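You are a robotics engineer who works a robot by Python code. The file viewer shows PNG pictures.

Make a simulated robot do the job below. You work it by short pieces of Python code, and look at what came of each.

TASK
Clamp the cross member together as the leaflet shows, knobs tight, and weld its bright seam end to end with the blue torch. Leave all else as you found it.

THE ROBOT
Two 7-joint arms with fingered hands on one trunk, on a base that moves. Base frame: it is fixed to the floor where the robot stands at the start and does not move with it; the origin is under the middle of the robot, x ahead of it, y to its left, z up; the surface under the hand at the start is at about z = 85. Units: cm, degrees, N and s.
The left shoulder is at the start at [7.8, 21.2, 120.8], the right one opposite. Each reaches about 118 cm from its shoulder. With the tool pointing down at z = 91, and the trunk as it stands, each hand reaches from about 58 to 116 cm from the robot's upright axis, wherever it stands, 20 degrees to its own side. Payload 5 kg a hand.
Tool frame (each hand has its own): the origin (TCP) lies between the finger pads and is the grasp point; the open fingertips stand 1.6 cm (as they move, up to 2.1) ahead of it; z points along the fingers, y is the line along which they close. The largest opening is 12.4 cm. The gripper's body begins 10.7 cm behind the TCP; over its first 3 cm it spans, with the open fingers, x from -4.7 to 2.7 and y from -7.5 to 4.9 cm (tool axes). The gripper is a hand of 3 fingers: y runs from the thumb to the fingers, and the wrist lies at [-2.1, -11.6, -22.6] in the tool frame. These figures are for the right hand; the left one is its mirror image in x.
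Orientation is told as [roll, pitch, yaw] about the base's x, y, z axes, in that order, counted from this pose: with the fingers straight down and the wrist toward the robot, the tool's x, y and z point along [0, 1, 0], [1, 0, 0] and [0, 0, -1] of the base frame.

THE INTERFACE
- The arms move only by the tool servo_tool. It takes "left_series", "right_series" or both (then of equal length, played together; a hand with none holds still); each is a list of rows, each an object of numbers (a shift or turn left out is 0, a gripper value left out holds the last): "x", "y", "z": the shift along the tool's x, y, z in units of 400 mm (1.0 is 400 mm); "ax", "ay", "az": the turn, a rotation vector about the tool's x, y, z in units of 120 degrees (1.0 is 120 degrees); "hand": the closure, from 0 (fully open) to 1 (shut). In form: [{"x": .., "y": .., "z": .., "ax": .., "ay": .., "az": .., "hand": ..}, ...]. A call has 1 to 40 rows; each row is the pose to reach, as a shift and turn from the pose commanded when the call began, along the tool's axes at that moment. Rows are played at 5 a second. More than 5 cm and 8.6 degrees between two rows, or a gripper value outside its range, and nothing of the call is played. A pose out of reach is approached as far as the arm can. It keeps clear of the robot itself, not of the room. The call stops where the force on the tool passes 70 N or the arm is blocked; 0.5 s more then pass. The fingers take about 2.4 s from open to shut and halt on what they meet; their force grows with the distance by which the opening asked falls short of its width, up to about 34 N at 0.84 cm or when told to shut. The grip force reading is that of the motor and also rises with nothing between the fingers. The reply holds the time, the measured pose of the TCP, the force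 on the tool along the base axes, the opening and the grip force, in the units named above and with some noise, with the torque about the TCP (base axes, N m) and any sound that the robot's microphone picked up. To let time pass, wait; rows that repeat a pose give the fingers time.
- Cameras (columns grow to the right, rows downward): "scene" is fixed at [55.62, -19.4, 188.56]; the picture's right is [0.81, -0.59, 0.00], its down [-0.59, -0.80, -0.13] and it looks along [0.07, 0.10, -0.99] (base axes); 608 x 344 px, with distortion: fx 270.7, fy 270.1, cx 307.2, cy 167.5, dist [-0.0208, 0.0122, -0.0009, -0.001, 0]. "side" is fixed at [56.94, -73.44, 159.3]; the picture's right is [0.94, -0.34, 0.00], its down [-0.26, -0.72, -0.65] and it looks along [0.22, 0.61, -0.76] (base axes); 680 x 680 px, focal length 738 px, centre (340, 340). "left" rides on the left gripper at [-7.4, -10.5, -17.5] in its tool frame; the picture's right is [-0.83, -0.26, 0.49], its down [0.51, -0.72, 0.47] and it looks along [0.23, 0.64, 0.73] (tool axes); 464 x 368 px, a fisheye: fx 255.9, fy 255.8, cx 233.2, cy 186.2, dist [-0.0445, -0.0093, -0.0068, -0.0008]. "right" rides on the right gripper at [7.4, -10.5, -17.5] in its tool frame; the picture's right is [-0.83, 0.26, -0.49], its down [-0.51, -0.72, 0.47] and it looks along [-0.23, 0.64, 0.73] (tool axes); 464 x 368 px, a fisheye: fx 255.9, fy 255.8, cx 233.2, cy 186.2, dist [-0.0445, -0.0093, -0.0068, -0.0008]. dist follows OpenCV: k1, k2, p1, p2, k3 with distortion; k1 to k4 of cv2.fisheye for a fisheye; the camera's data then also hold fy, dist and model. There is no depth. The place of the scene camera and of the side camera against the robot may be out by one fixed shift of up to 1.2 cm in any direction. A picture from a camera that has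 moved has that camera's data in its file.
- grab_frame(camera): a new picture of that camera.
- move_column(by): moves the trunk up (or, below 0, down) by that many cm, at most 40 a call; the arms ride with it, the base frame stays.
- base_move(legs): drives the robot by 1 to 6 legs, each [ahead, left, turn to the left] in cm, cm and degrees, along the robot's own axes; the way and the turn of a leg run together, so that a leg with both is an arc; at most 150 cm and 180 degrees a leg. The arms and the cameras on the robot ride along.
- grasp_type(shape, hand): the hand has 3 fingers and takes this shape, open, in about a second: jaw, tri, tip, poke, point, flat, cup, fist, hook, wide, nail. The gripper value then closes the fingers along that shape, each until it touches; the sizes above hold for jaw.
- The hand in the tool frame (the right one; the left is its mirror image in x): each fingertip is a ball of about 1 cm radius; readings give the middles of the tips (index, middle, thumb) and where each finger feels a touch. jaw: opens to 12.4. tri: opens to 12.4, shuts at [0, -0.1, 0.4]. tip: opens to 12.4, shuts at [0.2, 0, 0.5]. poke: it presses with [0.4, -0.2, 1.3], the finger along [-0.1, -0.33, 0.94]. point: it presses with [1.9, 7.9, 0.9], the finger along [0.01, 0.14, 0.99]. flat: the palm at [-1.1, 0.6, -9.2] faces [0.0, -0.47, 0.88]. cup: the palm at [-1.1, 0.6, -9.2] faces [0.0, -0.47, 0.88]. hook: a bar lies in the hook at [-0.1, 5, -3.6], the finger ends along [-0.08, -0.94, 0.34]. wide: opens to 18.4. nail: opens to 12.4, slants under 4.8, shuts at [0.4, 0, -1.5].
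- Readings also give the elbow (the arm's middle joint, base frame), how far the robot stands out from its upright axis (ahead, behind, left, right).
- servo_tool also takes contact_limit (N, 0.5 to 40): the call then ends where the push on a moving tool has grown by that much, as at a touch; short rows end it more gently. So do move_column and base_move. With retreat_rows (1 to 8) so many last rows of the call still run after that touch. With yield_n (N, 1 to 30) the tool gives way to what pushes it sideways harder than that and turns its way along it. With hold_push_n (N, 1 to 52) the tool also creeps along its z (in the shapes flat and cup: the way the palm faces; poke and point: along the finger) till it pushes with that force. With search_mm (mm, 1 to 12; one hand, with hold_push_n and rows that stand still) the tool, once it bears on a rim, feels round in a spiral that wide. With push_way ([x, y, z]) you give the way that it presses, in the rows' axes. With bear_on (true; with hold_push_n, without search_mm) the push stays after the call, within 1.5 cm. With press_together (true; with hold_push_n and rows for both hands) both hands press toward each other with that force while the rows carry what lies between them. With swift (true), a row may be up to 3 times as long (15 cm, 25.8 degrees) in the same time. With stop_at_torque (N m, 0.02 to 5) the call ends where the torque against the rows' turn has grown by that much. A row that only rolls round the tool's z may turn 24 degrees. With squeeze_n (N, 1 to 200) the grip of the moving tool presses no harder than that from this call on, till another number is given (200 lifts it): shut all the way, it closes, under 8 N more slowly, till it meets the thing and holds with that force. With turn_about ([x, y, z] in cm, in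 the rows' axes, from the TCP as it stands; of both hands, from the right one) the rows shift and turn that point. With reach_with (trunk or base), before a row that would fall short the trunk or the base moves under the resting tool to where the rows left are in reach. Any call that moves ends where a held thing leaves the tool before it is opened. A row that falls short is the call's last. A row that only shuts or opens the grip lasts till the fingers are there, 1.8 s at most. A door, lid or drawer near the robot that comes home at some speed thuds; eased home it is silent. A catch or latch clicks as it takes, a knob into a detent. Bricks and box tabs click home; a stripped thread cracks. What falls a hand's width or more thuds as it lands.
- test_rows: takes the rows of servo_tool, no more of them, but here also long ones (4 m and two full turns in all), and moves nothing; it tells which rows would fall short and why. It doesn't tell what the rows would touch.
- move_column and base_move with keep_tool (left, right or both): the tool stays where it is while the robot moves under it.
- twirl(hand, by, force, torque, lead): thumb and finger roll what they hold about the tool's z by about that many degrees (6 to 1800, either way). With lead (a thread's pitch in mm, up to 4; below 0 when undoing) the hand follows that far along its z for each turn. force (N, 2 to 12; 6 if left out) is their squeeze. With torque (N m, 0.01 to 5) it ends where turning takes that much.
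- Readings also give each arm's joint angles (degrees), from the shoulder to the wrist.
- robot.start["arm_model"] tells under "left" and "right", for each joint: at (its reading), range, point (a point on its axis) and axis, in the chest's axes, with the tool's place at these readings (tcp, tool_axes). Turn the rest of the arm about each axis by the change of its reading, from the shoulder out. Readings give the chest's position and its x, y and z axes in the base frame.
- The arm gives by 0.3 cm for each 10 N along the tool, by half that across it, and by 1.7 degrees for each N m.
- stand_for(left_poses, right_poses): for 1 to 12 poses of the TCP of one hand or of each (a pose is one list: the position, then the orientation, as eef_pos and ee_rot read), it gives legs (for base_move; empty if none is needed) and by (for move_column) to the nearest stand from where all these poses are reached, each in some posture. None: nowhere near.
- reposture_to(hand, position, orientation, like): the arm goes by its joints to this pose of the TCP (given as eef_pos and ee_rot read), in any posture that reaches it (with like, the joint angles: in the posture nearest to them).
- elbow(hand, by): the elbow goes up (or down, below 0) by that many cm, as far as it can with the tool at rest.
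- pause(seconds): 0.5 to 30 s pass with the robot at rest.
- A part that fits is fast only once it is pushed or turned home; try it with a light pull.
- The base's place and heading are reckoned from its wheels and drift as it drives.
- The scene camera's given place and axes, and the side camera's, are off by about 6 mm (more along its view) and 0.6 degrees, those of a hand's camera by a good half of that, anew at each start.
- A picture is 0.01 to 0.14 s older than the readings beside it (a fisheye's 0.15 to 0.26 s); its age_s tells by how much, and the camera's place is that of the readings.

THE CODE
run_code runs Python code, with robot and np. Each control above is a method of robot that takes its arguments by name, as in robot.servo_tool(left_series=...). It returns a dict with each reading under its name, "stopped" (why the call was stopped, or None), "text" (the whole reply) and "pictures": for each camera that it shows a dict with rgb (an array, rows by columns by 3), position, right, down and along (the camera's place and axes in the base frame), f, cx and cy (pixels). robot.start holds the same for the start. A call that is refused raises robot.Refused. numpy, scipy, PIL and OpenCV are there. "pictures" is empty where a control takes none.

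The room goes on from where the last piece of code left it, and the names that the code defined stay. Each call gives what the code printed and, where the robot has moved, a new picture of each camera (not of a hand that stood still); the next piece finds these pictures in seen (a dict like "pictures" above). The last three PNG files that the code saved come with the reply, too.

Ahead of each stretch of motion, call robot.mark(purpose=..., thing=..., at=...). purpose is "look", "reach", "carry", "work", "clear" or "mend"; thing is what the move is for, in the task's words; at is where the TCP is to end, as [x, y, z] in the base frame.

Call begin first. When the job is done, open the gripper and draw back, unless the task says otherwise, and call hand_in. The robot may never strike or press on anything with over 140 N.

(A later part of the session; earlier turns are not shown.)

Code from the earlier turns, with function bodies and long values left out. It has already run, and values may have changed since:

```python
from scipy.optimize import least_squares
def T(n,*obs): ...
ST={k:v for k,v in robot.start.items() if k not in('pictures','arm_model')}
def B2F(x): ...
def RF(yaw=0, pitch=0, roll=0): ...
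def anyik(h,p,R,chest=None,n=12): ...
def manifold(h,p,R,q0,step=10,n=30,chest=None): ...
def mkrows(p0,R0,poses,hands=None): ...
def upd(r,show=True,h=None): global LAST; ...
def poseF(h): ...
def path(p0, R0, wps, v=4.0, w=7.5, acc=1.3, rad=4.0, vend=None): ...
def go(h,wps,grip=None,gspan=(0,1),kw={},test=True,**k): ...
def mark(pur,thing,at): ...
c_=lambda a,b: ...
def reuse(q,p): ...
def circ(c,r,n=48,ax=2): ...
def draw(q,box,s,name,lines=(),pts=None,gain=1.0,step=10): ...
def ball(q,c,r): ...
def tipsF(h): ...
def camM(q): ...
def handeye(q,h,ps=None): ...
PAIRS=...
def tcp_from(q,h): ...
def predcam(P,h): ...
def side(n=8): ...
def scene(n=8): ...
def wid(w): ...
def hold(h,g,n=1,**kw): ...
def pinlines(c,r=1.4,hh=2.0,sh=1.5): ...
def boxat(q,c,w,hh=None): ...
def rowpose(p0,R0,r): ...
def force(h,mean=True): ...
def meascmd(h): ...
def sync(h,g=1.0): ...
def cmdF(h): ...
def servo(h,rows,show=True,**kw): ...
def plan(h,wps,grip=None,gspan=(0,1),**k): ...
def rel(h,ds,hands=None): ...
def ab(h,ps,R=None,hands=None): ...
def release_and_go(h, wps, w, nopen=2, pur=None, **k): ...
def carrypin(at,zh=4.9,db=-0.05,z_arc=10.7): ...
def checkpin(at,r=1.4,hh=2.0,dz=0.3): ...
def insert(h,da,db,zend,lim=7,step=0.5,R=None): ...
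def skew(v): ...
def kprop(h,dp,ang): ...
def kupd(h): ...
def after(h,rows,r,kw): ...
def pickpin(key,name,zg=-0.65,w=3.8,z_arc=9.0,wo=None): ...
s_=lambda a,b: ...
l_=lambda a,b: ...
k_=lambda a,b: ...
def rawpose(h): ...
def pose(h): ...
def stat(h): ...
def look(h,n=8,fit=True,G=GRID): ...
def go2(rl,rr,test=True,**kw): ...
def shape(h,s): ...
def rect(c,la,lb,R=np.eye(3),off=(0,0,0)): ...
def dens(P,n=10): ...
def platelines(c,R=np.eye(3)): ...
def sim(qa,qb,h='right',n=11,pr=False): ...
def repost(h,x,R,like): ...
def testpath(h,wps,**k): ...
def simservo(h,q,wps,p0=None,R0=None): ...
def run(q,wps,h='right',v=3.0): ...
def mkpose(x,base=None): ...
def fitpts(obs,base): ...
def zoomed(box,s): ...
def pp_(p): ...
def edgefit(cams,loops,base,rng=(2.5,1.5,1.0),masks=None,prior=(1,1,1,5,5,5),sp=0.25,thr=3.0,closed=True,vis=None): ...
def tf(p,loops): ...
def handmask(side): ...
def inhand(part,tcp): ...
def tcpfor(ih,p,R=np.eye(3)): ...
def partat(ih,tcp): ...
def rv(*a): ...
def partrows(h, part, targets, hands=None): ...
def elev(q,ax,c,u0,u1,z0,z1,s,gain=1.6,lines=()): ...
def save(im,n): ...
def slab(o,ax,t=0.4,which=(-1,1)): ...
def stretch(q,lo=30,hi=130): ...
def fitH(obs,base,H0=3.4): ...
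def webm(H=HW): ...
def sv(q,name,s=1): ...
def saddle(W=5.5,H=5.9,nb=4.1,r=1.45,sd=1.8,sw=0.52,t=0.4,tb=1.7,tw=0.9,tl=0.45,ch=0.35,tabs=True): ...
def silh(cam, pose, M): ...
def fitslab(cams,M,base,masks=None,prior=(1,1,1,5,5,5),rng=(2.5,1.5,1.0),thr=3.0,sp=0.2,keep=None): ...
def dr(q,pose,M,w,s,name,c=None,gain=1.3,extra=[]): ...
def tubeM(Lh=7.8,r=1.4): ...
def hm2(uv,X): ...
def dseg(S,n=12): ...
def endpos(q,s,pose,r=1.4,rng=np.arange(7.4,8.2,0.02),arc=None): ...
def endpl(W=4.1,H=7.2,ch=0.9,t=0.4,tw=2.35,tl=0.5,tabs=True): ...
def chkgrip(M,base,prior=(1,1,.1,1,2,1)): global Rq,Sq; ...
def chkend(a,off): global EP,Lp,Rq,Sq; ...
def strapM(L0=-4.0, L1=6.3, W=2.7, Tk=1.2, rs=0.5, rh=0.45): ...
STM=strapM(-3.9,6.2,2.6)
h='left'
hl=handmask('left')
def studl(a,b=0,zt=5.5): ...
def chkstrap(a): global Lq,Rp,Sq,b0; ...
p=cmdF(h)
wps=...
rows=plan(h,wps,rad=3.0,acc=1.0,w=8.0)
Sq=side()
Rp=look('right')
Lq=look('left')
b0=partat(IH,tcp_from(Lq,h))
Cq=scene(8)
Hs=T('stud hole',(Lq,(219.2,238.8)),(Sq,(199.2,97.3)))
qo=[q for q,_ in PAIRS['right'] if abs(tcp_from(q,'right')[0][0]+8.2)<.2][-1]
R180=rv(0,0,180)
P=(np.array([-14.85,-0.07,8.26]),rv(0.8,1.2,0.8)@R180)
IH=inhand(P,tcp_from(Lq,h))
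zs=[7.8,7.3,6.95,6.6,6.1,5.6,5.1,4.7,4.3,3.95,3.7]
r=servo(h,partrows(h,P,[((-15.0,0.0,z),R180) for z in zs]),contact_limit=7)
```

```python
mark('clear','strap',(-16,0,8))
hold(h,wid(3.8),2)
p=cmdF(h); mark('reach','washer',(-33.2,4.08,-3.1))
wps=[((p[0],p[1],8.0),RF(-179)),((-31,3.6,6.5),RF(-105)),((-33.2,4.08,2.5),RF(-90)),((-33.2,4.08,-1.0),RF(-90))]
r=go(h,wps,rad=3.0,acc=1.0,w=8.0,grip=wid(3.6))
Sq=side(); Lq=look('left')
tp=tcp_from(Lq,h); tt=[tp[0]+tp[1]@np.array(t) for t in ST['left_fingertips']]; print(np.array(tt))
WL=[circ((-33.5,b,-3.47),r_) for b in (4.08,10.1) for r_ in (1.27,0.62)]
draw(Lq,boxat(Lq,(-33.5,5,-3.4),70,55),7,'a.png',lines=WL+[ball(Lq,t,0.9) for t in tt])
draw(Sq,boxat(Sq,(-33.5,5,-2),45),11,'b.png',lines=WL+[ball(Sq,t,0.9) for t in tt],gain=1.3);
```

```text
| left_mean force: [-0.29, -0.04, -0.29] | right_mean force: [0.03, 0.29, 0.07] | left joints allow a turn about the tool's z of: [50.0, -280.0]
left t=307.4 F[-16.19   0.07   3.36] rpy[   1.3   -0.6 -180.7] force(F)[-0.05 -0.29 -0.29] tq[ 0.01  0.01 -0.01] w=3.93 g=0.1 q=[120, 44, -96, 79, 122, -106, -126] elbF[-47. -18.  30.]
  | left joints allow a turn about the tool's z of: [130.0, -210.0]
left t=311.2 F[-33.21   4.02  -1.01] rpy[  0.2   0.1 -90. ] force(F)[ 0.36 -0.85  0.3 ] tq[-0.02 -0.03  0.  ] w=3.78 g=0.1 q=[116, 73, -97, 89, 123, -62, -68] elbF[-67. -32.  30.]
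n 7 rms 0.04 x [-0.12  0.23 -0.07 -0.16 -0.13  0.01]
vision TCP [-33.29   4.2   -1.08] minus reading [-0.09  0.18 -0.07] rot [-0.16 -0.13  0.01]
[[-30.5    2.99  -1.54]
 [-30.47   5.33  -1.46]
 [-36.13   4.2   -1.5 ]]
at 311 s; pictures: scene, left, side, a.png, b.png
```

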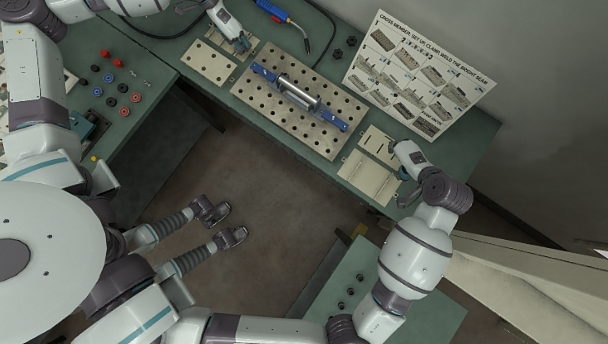

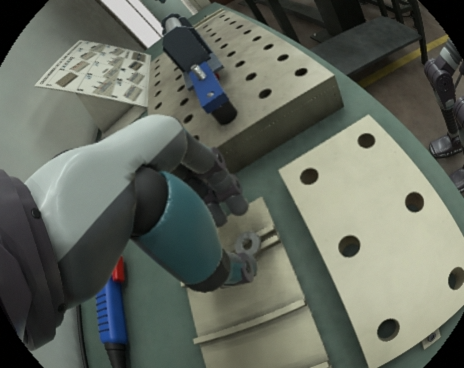

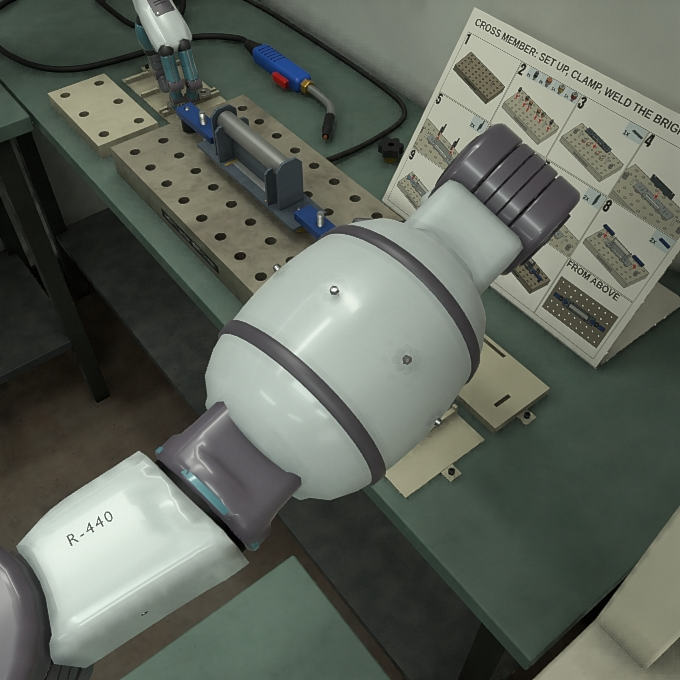

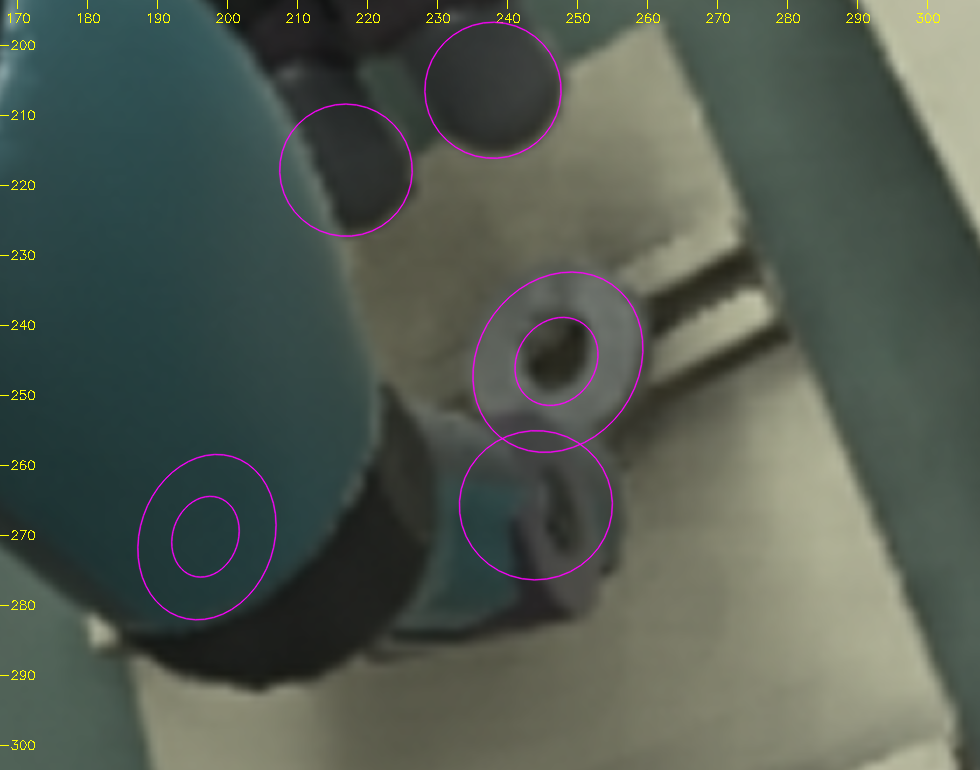

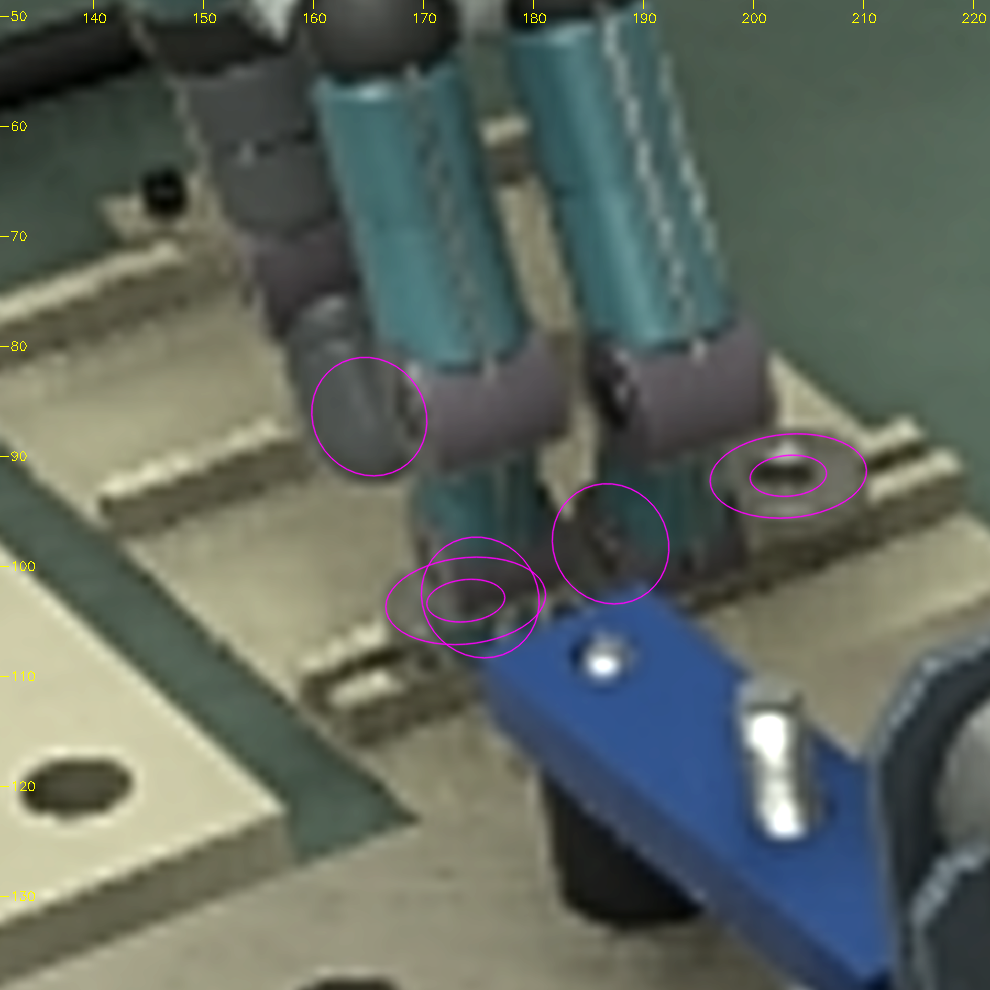

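```python
ds=[(0.08,-0.08,-0.7),(0.12,-0.12,-1.3),(0.12,-0.12,-1.7),(0.12,-0.12,-1.95),(0.12,-0.12,-2.12)]
r=servo(h,rel(h,ds),contact_limit=3); print(r['stopped'],force(h))
r=servo(h,[{'hand':wid(2.6)},{'hand':1.0},{'hand':1.0}],squeeze_n=9)
print(ST['left_fingertips'],ST['left_touch'])
Sq=side(); Lq=look('left')
tp=tcp_from(Lq,h); tt=[tp[0]+tp[1]@np.array(t) for t in ST['left_fingertips']]; print(np.array(tt))
draw(Lq,boxat(Lq,(-33.5,4,-3.4),40),12,'a.png',lines=WL+[ball(Lq,t,0.9) for t in tt],gain=1.4);
```

```text
STOPPED: stopped in row 5 (left hand): the force on the tool changed by as much as was asked; the commanded pose now lies on the row's line, as far along as the tool got
  | left joints allow a turn about the tool's z of: [130.0, -210.0] | stopped in row 5 (left hand): the force on the tool changed by as much as was asked; the commanded pose now lies on the row's line, as far along as the tool got
left t=313.1 F[-33.01   4.08  -3.03] rpy[  0.2   0.2 -90. ] force(F)[0.21 0.98 1.7 ] tq[ 0.    0.01 -0.01] w=3.77 g=0.1 q=[114, 72, -97, 89, 123, -60, -68] elbF[-66. -32.  29.]
stopped in row 5 (left hand): the force on the tool changed by as much as was asked; the commanded pose now lies on the row's line, as far along as the tool got [1.  0.1 1.7]
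  | left_mean force: [-0.57, 1.36, 0.47] | left_touch: [[-0.87, 1.22, 0.38], [0.7, 1.27, 0.39], [-0.01, -1.13, 0.49]] | right_mean force: [0.07, -0.05, -0.06] | left joints allow a turn about the tool's z of: [130.0, -210.0]
left t=314.8 F[-33.27   4.17  -2.99] rpy[  0.2   0.2 -90. ] force(F)[-1.47 -0.12  0.47] tq[-0.02  0.02  0.03] w=2.18 g=9.0 q=[114, 72, -97, 89, 123, -60, -68] elbF[-66. -32.  29.]
cmd-meas gap [-0.18  0.25  0.04]
[[-1.2, 2.0, 0.44], [1.28, 1.88, 0.32], [0.01, -1.87, 0.27]] [[-0.87, 1.22, 0.38], [0.7, 1.27, 0.39], [-0.01, -1.13, 0.49]]
n 4 rms 0.08 x [-0.79  0.45  0.88 -0.51  0.8  -0.28]
vision TCP [-34.27   4.4   -2.33] minus reading [-1.    0.24  0.66] rot [-0.51  0.8  -0.28]
[[-32.28   3.19  -2.79]
 [-32.39   5.67  -2.69]
 [-36.14   4.42  -2.56]]
at 315 s; pictures: scene, left, side, a.png
```

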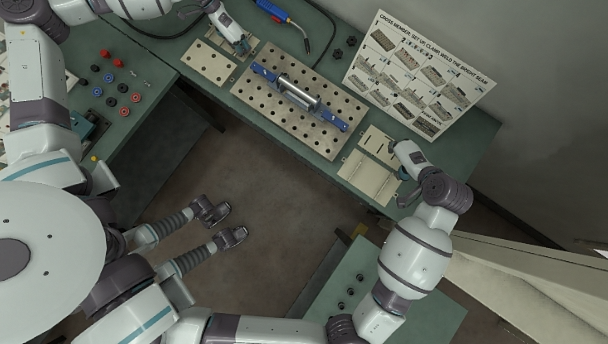

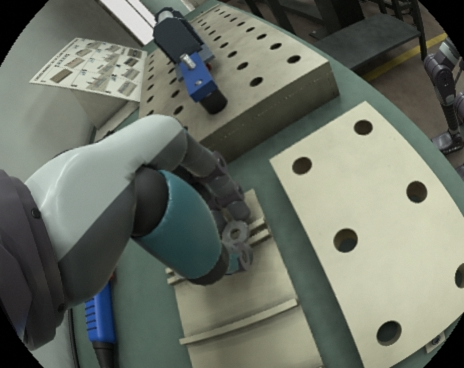

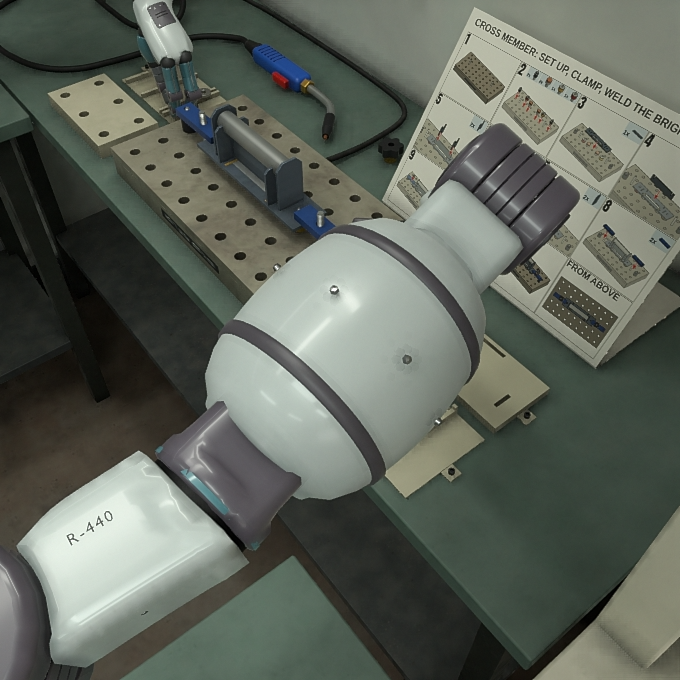

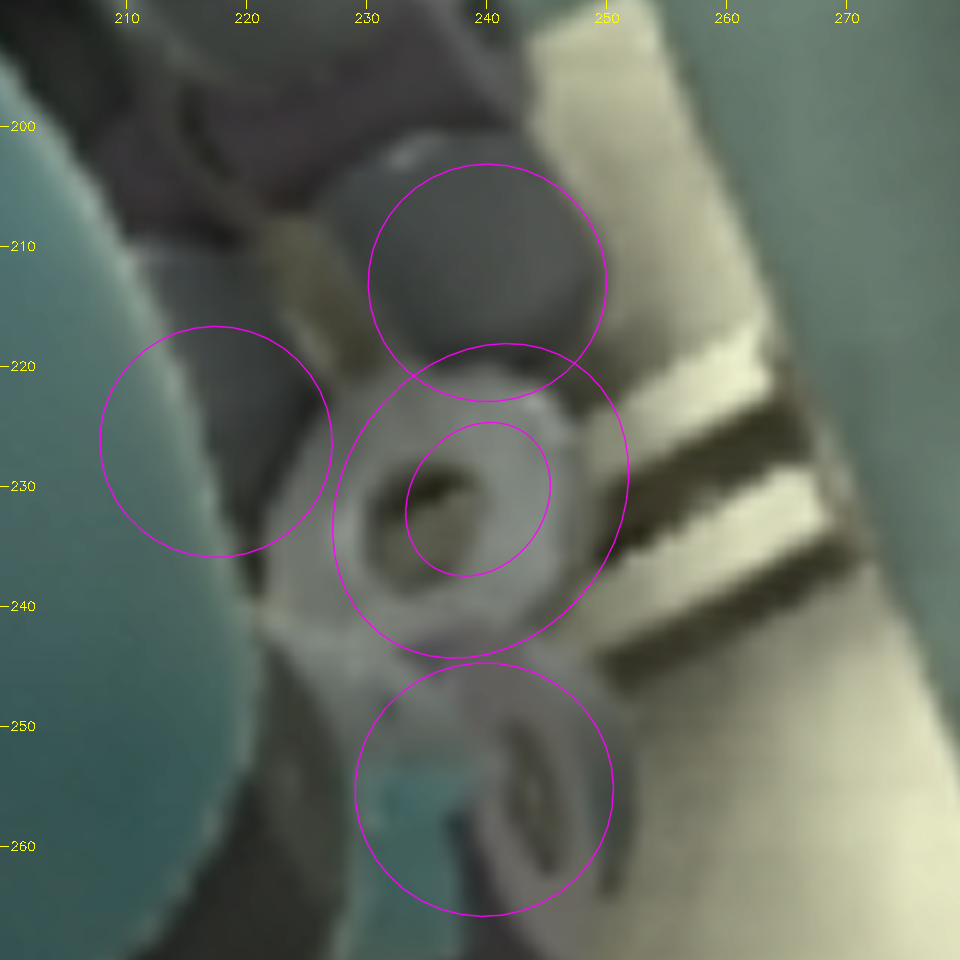

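```python
PAIRS['left'].pop()
p=cmdF(h); mark('carry','washer',(-15,-0.15,4.9))
r=servo(h,rel(h,[(0,0,0.5),(0,0,1.3)])); 
tc=ST['left_touch']; assert all(t is not None for t in tc)
wps=[((p[0],p[1],4.0),RF(-85)),((-29,3,8.8),RF(-60)),((-16.5,0,8.8),RF(-2)),((-15,-0.17,7.2),RF(0))]
r=go(h,wps,rad=2.5,acc=1.0,w=8.0); print(r['stopped'],ST['left_fingertips'])
def washM(ro=1.29,ri=0.6):
    def M(c,pose):
        S=[]
        for r_,n in((ro,24),(ri,14)):
            P=circ((0,0,0),r_,n=n); S+=[np.array([P[i],P[(i+1)%len(P)]]) for i in range(len(P)) if np.linalg.norm(P[i]-P[(i+1)%len(P)])>1e-6]
        return S
    return M
def chkw(a):
    global Sq,Lq,Rp,Wc
    Sq=side(); Lq=look('left'); Rp=look('right'); tp=tcp_from(Lq,h)
    tc=np.array([t for t in ST['left_touch'] if t is not None])
    if len(tc)==3:
        s=least_squares(lambda x:np.hypot(tc[:,0]-x[0],tc[:,1]-x[1])-1.3,[0,0.1]).x; c=np.r_[s,tc[:,2].mean()-0.1]
    else: c=np.array([0,0.17,0.3])
    Wc=tp[0]+tp[1]@c; print('washer by touch',Wc,c)
    L=[circ(Wc,1.29),circ(Wc,0.6),circ((a,0,5.7),0.4)]
    draw(Lq,boxat(Lq,Wc,36),13,'a.png',lines=L,gain=1.3); draw(Sq,boxat(Sq,Wc,30),15,'b.png',lines=L,gain=1.5)
    if a>0: draw(Rp,boxat(Rp,Wc,25),18,'c.png',lines=L,gain=1.3)
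chkw(-15)
```

```text
| left_touch: [[-0.97, 1.27, 0.38], [0.62, 1.35, 0.4], [0.02, -0.98, 0.25]] | left joints allow a turn about the tool's z of: [130.0, -210.0]
left t=315.6 F[-33.17   3.88  -1.77] rpy[  0.2   0.2 -90. ] force(F)[-0.12 -1.01  0.3 ] tq[-0.01  0.    0.02] w=2.08 g=9.4 q=[115, 73, -96, 89, 123, -61, -68] elbF[-66. -32.  29.]
  | left_touch: [[-0.85, 1.36, 0.37], [0.57, 1.34, 0.48], [0.01, -0.97, 0.29]] | left joints allow a turn about the tool's z of: [240.0, -100.0]
left t=319.3 F[-14.93  -0.3    7.14] rpy[0.2 0.3 0.1] force(F)[ 0.06  0.19 -0.3 ] tq[0.   0.01 0.02] w=2.08 g=9.0 q=[128, 61, -100, 121, 55, -79, 83] elbF[-59. -25.  34.]
None [[-1.23, 1.95, 0.45], [1.16, 1.8, 0.42], [-0.09, -1.65, 0.31]]
n 19 rms 0.05 x [-0.12  0.06  0.05 -0.02 -0.21 -0.07]
vision TCP [-14.97  -0.23   7.16] minus reading [-0.04  0.06  0.02] rot [-0.02 -0.21 -0.07]
n 28 rms 0.06 x [-0.08  0.02  0.04  0.13 -0.2   0.12]
vision TCP [39.97 -3.09 12.27] minus reading [-0.05  0.06  0.06] rot [ 0.13 -0.2   0.12]
washer by touch [-14.81   0.05   6.88] [-0.16  0.28  0.28]
at 319 s; pictures: scene, left, side, a.png, b.png
```

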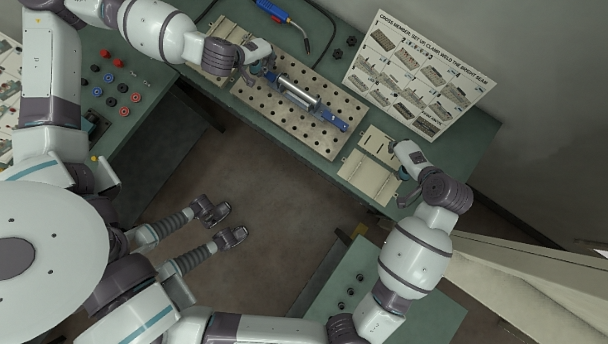

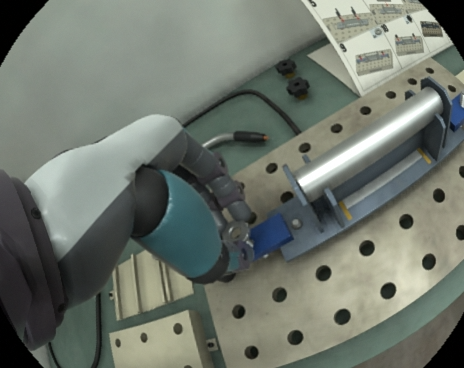

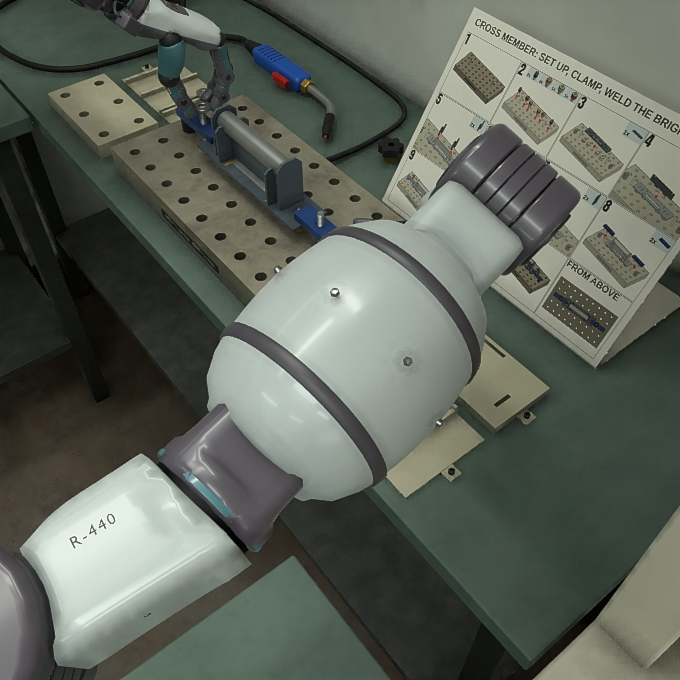

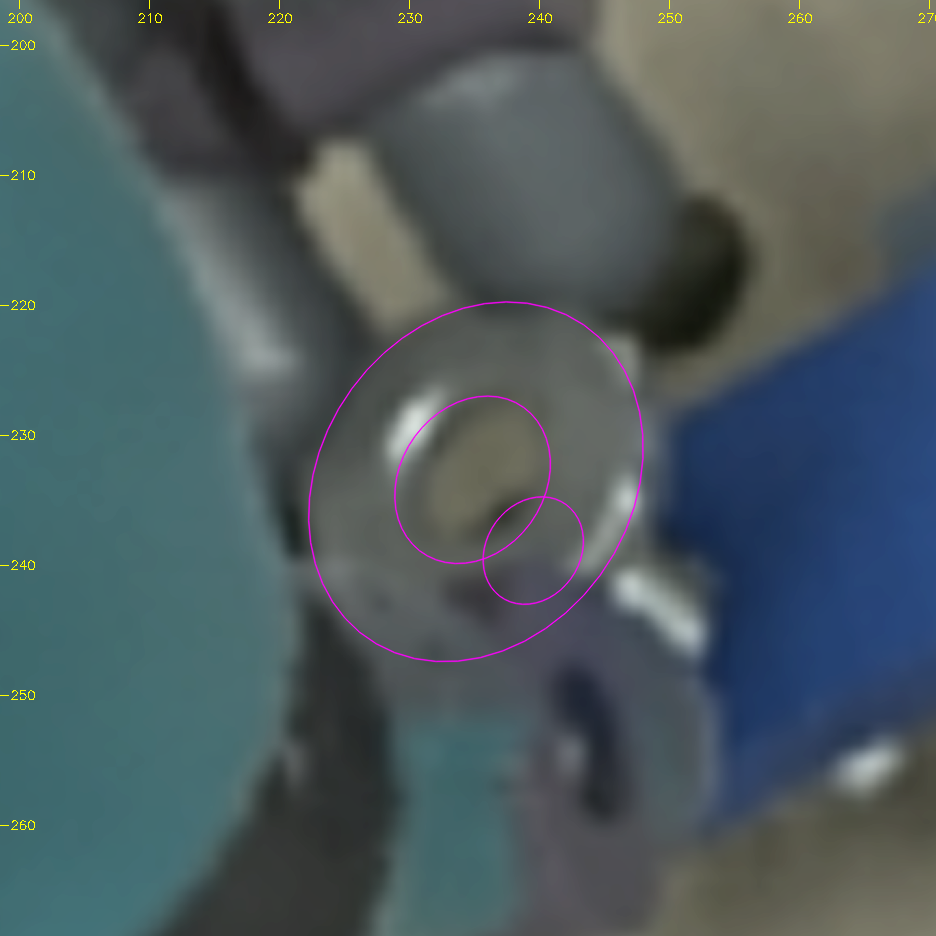

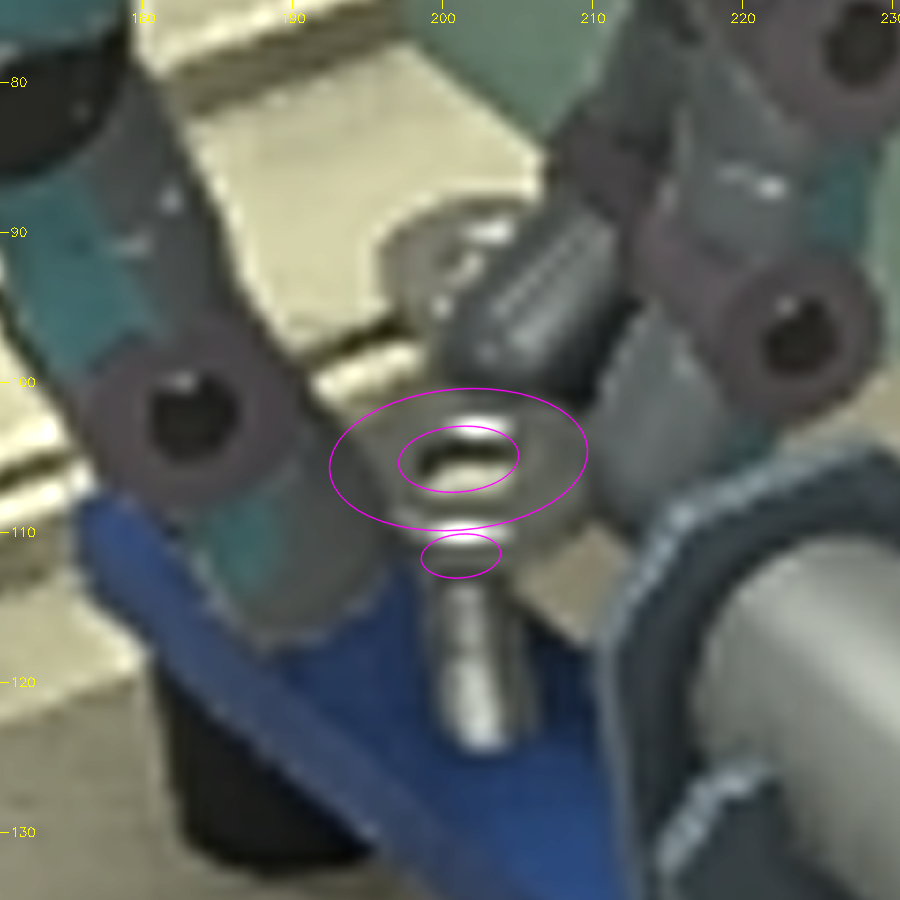

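```python
W=T('washer',(Lq,(234.8,233.0)),(Sq,(201.9,105.2)))
c=(W+Wc)/2; d=np.array([-15,0.0])-c[:2]; print(d)
zs=[-0.4,-0.8,-1.15,-1.5,-1.85,-2.1,-2.3]
r=servo(h,rel(h,[(d[0],d[1],z) for z in zs]),contact_limit=3); print(r['stopped'])
chkw(-15)
```

```text
washer [-14.84   0.17   6.78] [array([-0.1, -0.3]), array([-0.1,  0.1])]
[-0.18 -0.11]
STOPPED: stopped in row 7 (left hand): the force on the tool changed by as much as was asked; the commanded pose now lies on the row's line, as far along as the tool got
  | left_touch: [[-0.88, 1.28, 0.4], [1.0, 1.31, 0.71], [0.0, -1.0, 0.3]] | left joints allow a turn about the tool's z of: [240.0, -100.0] | stopped in row 7 (left hand): the force on the tool changed by as much as was asked; the commanded pose now lies on the row's line, as far along as the tool got
left t=321.3 F[-15.18  -0.21   5.21] rpy[0.2 0.3 0.1] force(F)[-0.1   0.03  2.1 ] tq[ 0.    0.04 -0.02] w=2.13 g=8.8 q=[126, 61, -100, 121, 53, -78, 84] elbF[-59. -25.  32.]
stopped in row 7 (left hand): the force on the tool changed by as much as was asked; the commanded pose now lies on the row's line, as far along as the tool got
n 16 rms 0.06 x [-0.03 -0.07  0.01 -0.03 -0.16 -0.15]
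vision TCP [-15.13  -0.27   5.19] minus reading [ 0.05 -0.06 -0.02] rot [-0.03 -0.16 -0.15]
n 29 rms 0.07 x [-0.06  0.03  0.01  0.13 -0.17  0.12]
vision TCP [39.99 -3.11 12.25] minus reading [-0.03  0.06  0.03] rot [ 0.13 -0.17  0.12]
washer by touch [-15.21   0.08   4.82] [0.07 0.35 0.37]
at 321 s; pictures: scene, left, side, a.png, b.png
```

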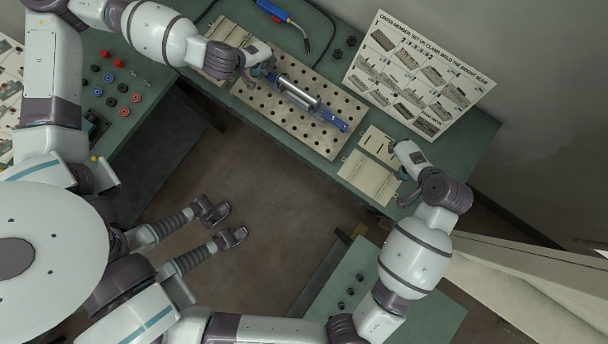

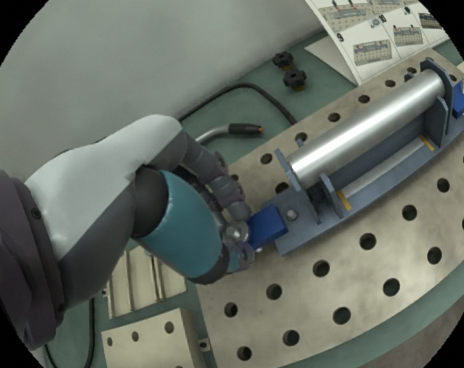

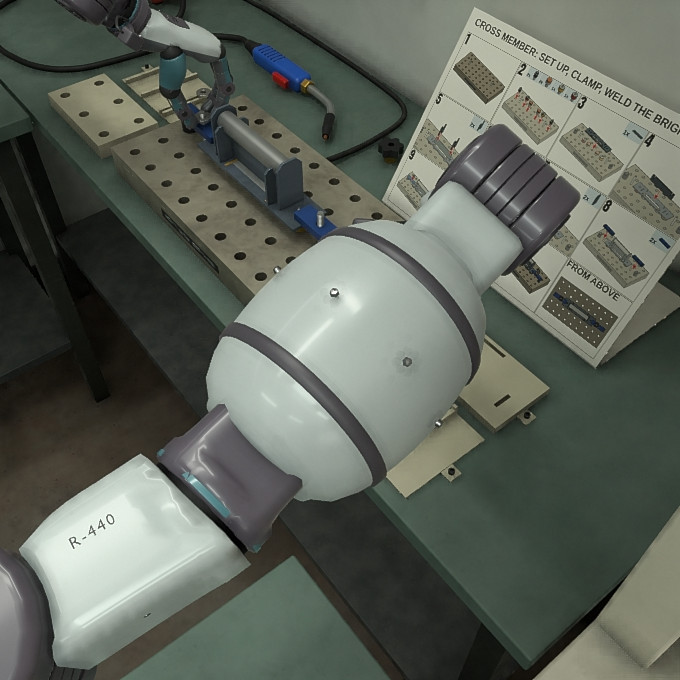

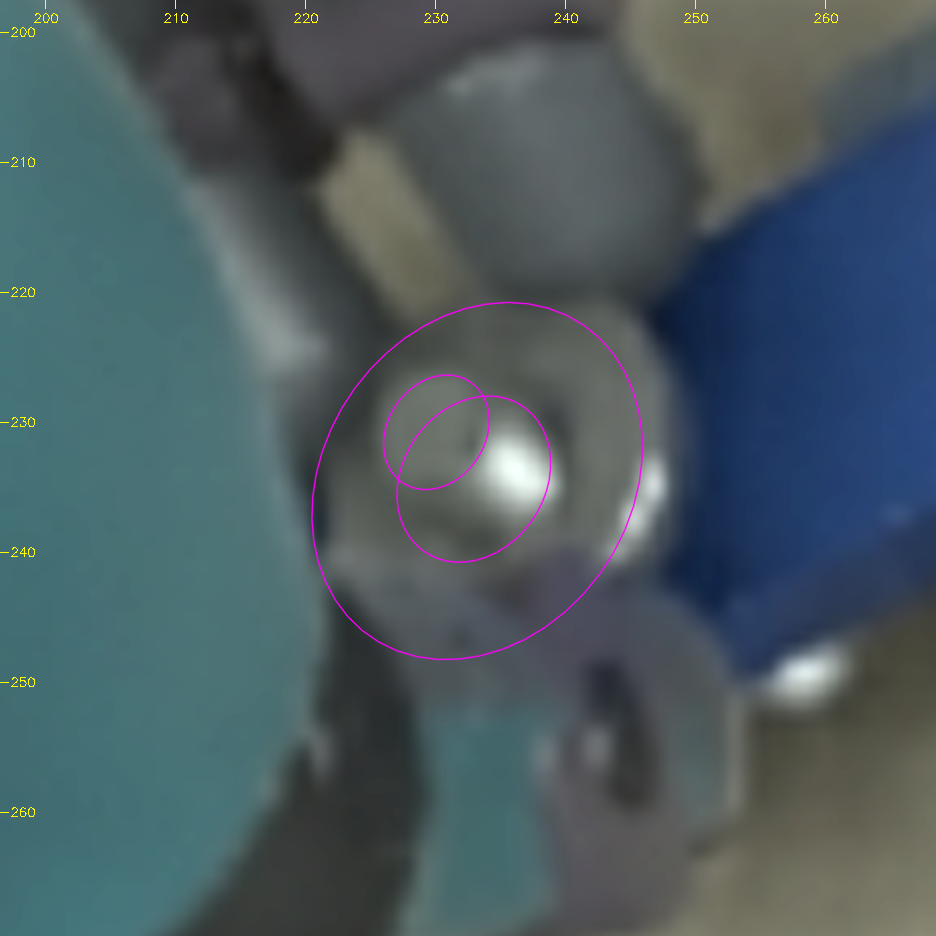

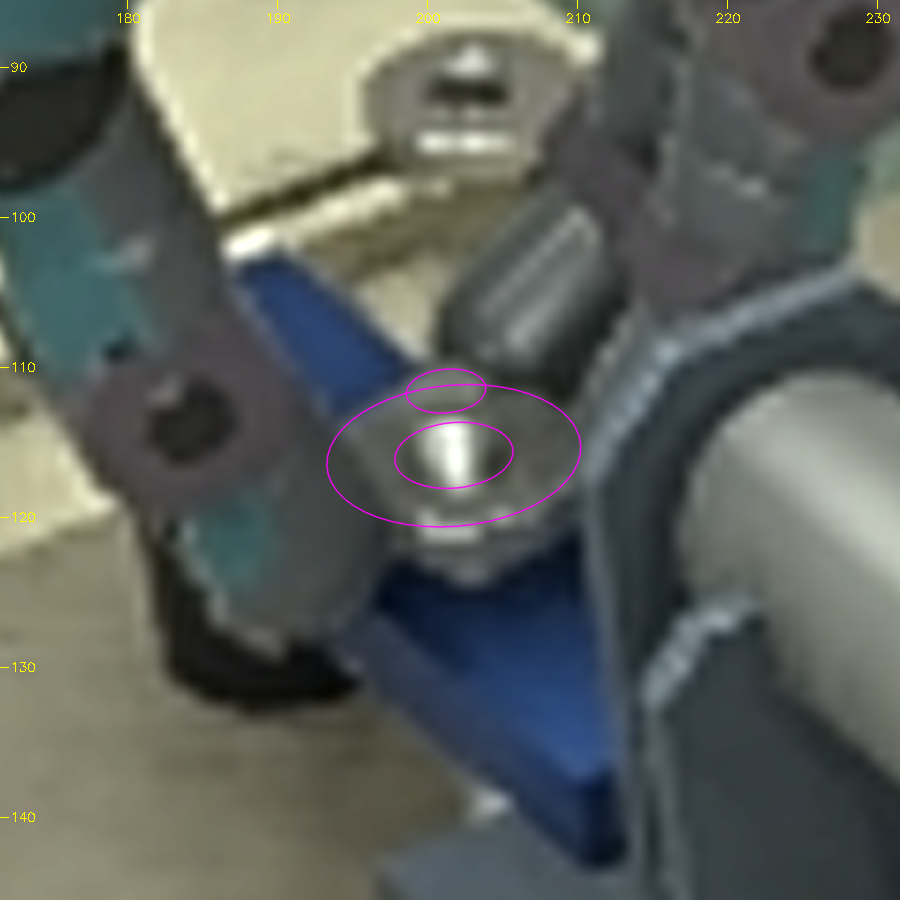

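```python
mark('clear','washer',(-15,-0.2,8))
hold(h,wid(3.5),2)
p=cmdF(h); mark('reach','washer',(-33.15,10.05,-3.0))
wps=[((p[0],p[1],8.5),RF(0)),((-31,8.5,7),RF(-75)),((-33.1,9.95,2.5),RF(-90)),((-33.1,9.95,-1.0),RF(-90))]
r=go(h,wps,rad=2.5,acc=1.0,w=8.0,grip=wid(3.6))
Sq=side(); Lq=look('left',fit=False)
tp=tcp_from(Lq,h); tt=[tp[0]+tp[1]@np.array(t) for t in ST['left_fingertips']]; print(np.array(tt))
WL=[circ((-33.48,10.1,-3.4),r_) for r_ in (1.27,0.62)]
draw(Lq,boxat(Lq,(-33.5,10,-3.4),45),10,'a.png',lines=WL+[ball(Lq,t,0.9) for t in tt],gain=1.3)
draw(Sq,boxat(Sq,(-20,3,2),45),11,'b.png',lines=WL+[circ((-15,0,4.15),1.29)],gain=1.3);
```

```text
| left_mean force: [-0.3, -0.13, 0.28] | right_mean force: [0.1, -0.24, 0.16] | left joints allow a turn about the tool's z of: [240.0, -100.0]
left t=322.6 F[-15.19  -0.18   5.17] rpy[0.1 0.3 0.1] force(F)[ 0.03 -0.33  0.28] tq[ 0.01 -0.01  0.  ] w=3.68 g=0.1 q=[126, 61, -100, 121, 53, -78, 83] elbF[-59. -25.  32.]
  | left joints allow a turn about the tool's z of: [120.0, -220.0]
left t=326.4 F[-33.07  10.11  -0.95] rpy[ -0.1  -0.1 -89.9] force(F)[-0.1   0.35  0.9 ] tq[-0.01  0.03  0.03] w=3.68 g=0.0 q=[114, 66, -93, 78, 125, -66, -71] elbF[-63. -28.  28.]
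[[-30.29   8.87  -1.45]
 [-30.38  11.34  -1.5 ]
 [-35.93  10.15  -1.25]]
at 326 s; pictures: scene, left, side, a.png, b.png
```

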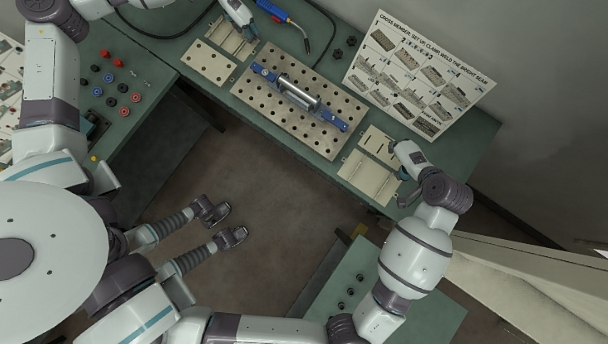

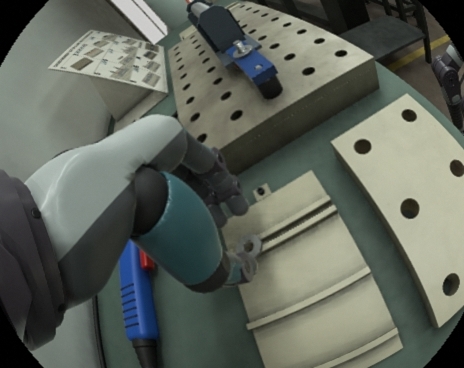

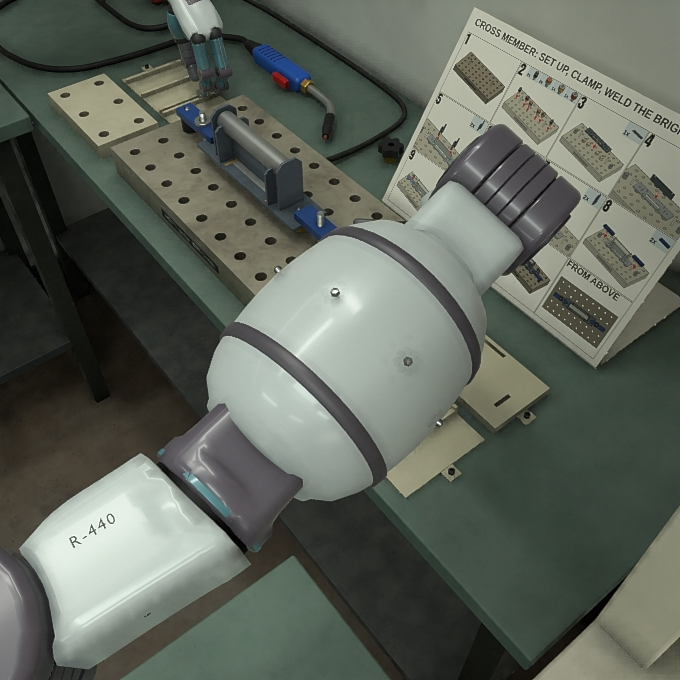

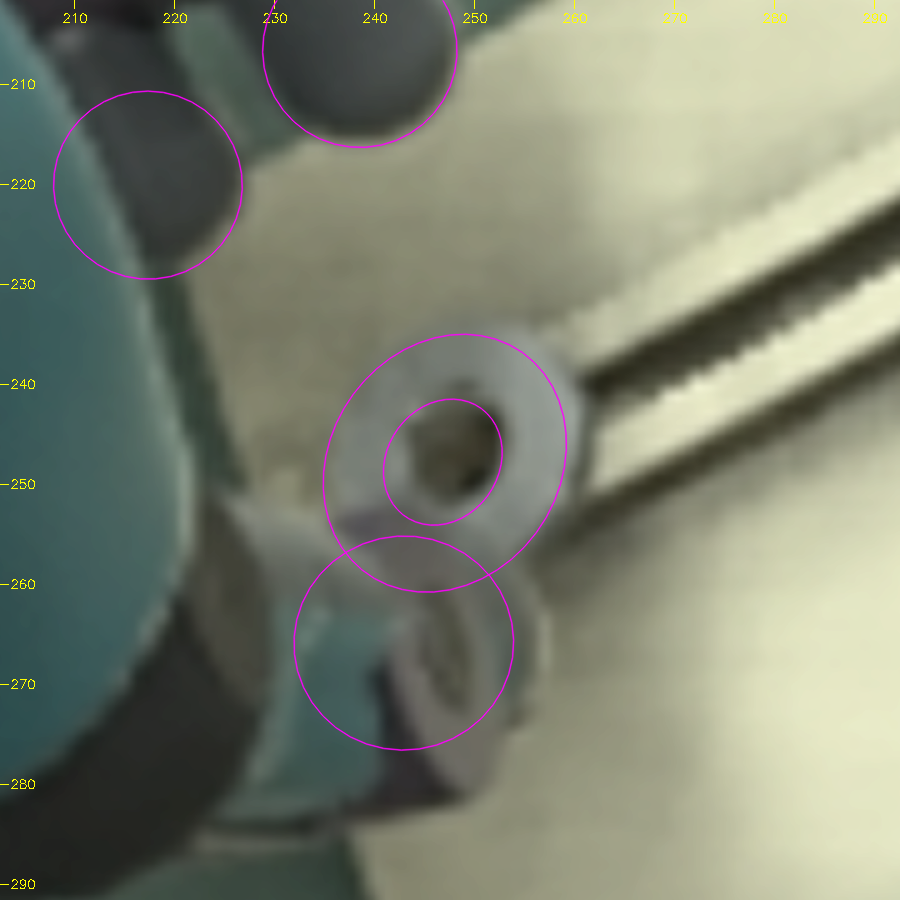

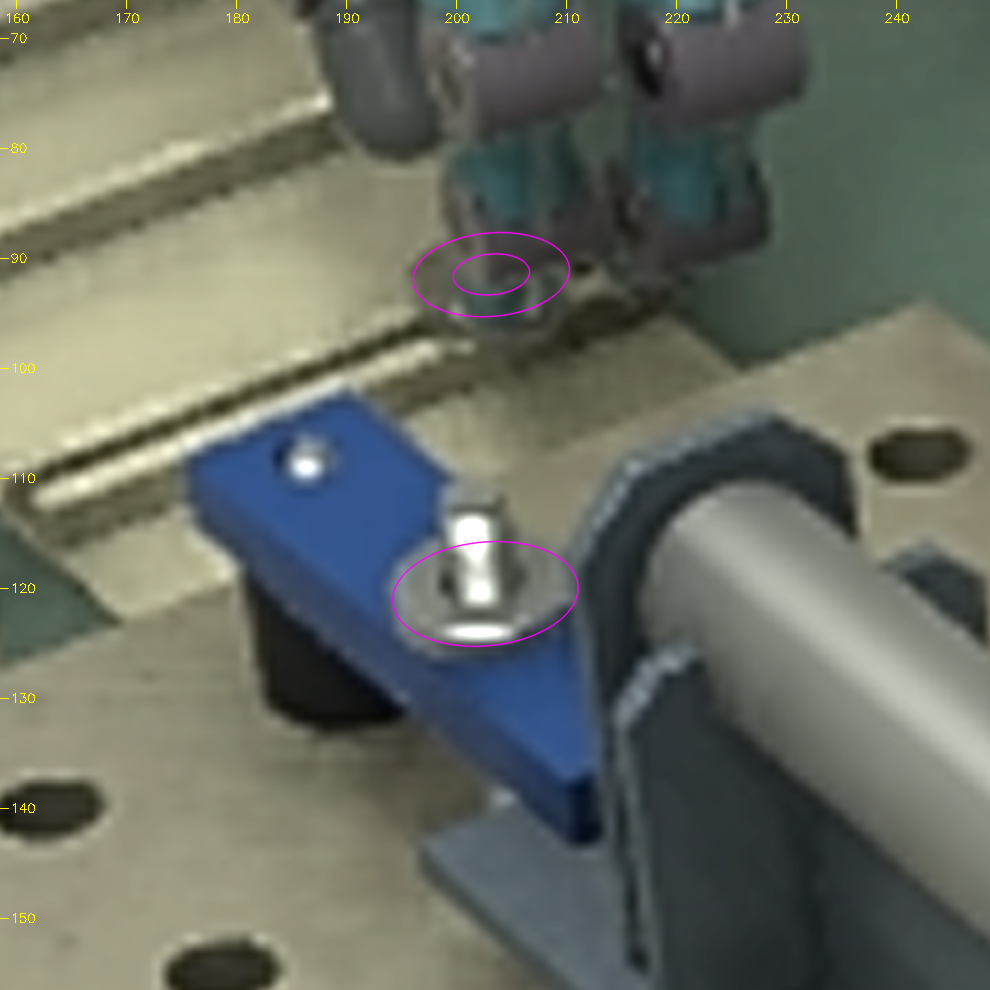

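```python
ds=[(-0.03,-0.08,-0.7),(-0.05,-0.12,-1.3),(-0.05,-0.12,-1.7),(-0.05,-0.12,-1.95),(-0.05,-0.12,-2.15)]
r=servo(h,rel(h,ds),contact_limit=3); print(r['stopped'],force(h))
assert poseF(h)[0][2]<-2.75
r=servo(h,[{'hand':wid(2.6)},{'hand':1.0},{'hand':1.0}],squeeze_n=9)
tc=ST['left_touch']; assert all(t is not None for t in tc) and 1.9<ST['left_gripper_width']<2.5
p=cmdF(h); mark('carry','washer',(15,-0.25,5.1))
r=servo(h,rel(h,[(0,0,0.5),(0,0,1.3)])); 
tc=ST['left_touch']; assert all(t is not None for t in tc)
wps=[((p[0],p[1],4.0),RF(-87)),((-27,9,14),RF(-70)),((14,0.3,14),RF(-2)),((14.9,-0.25,9.5),RF(0)),((14.9,-0.25,7.2),RF(0))]
r=go(h,wps,rad=3.0,acc=1.0,w=8.0); print(r['stopped'],ST['left_fingertips'])
chkw(15)
```

```text
| left_touch: [-, [1.8, 2.53, 1.54], -] | left joints allow a turn about the tool's z of: [120.0, -220.0]
left t=327.9 F[-33.14   9.84  -3.12] rpy[  0.   -0.1 -89.9] force(F)[0.53 0.67 0.7 ] tq[-0.   -0.01 -0.01] w=3.68 g=0.0 q=[112, 66, -92, 77, 125, -65, -72] elbF[-63. -28.  27.]
None [ 0.8 -0.3  0.7]
  | left_mean force: [-0.02, 0.74, 0.56] | left_touch: [[-0.61, 1.25, 0.38], [0.89, 1.09, 0.44], [-0.2, -1.18, 0.44]] | right_mean force: [-0.17, -0.05, 0.22] | left joints allow a turn about the tool's z of: [120.0, -220.0]
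left t=329.4 F[-33.17   9.84  -3.02] rpy[  0.   -0.1 -89.9] force(F)[-0.71  0.21  0.56] tq[-0.03  0.02 -0.04] w=2.15 g=8.6 q=[114, 66, -95, 77, 126, -64, -73] elbF[-63. -28.  28.]
  | left_touch: [[-0.75, 1.25, 0.41], [0.87, 1.09, 0.41], [-0.24, -1.13, 0.28]] | left joints allow a turn about the tool's z of: [120.0, -220.0]
left t=330.2 F[-33.32   9.89  -1.8 ] rpy[  0.   -0.1 -89.9] force(F)[ 0.39 -1.07 -0.4 ] tq[ 0.01 -0.    0.01] w=2.17 g=8.7 q=[114, 67, -94, 78, 126, -65, -72] elbF[-63. -28.  28.]
  | left_touch: [[-0.67, 1.16, 0.41], [0.78, 1.09, 0.37], [-0.21, -1.13, 0.31]] | left joints allow a turn about the tool's z of: [230.0, -100.0]
left t=334.7 F[15.03 -0.68  7.3 ] rpy[-0.1 -0.1  0. ] force(F)[ 0.25 -0.19  0.3 ] tq[ 0.01 -0.    0.  ] w=2.17 g=9.0 q=[130, 24, -104, 99, 60, -82, 98] elbF[-31. -15.  37.]
cmd-meas gap [ 0.13 -0.43  0.1 ]
None [[-1.2, 1.79, 0.41], [1.19, 1.79, 0.36], [-0.13, -1.88, 0.31]]
n 16 rms 0.08 x [ 0.06  0.11 -0.06 -0.06  0.   -0.05]
vision TCP [15.1  -0.58  7.23] minus reading [ 0.07  0.1  -0.07] rot [-0.06  0.   -0.05]
n 24 rms 0.07 x [-0.08  0.08 -0.03  0.09 -0.16  0.12]
vision TCP [39.97 -3.06 12.2 ] minus reading [-0.05  0.1  -0.02] rot [ 0.09 -0.16  0.12]
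washer by touch [15.08 -0.49  6.96] [0.02 0.09 0.26]
at 335 s; pictures: scene, left, side, a.png, b.png, c.png
```

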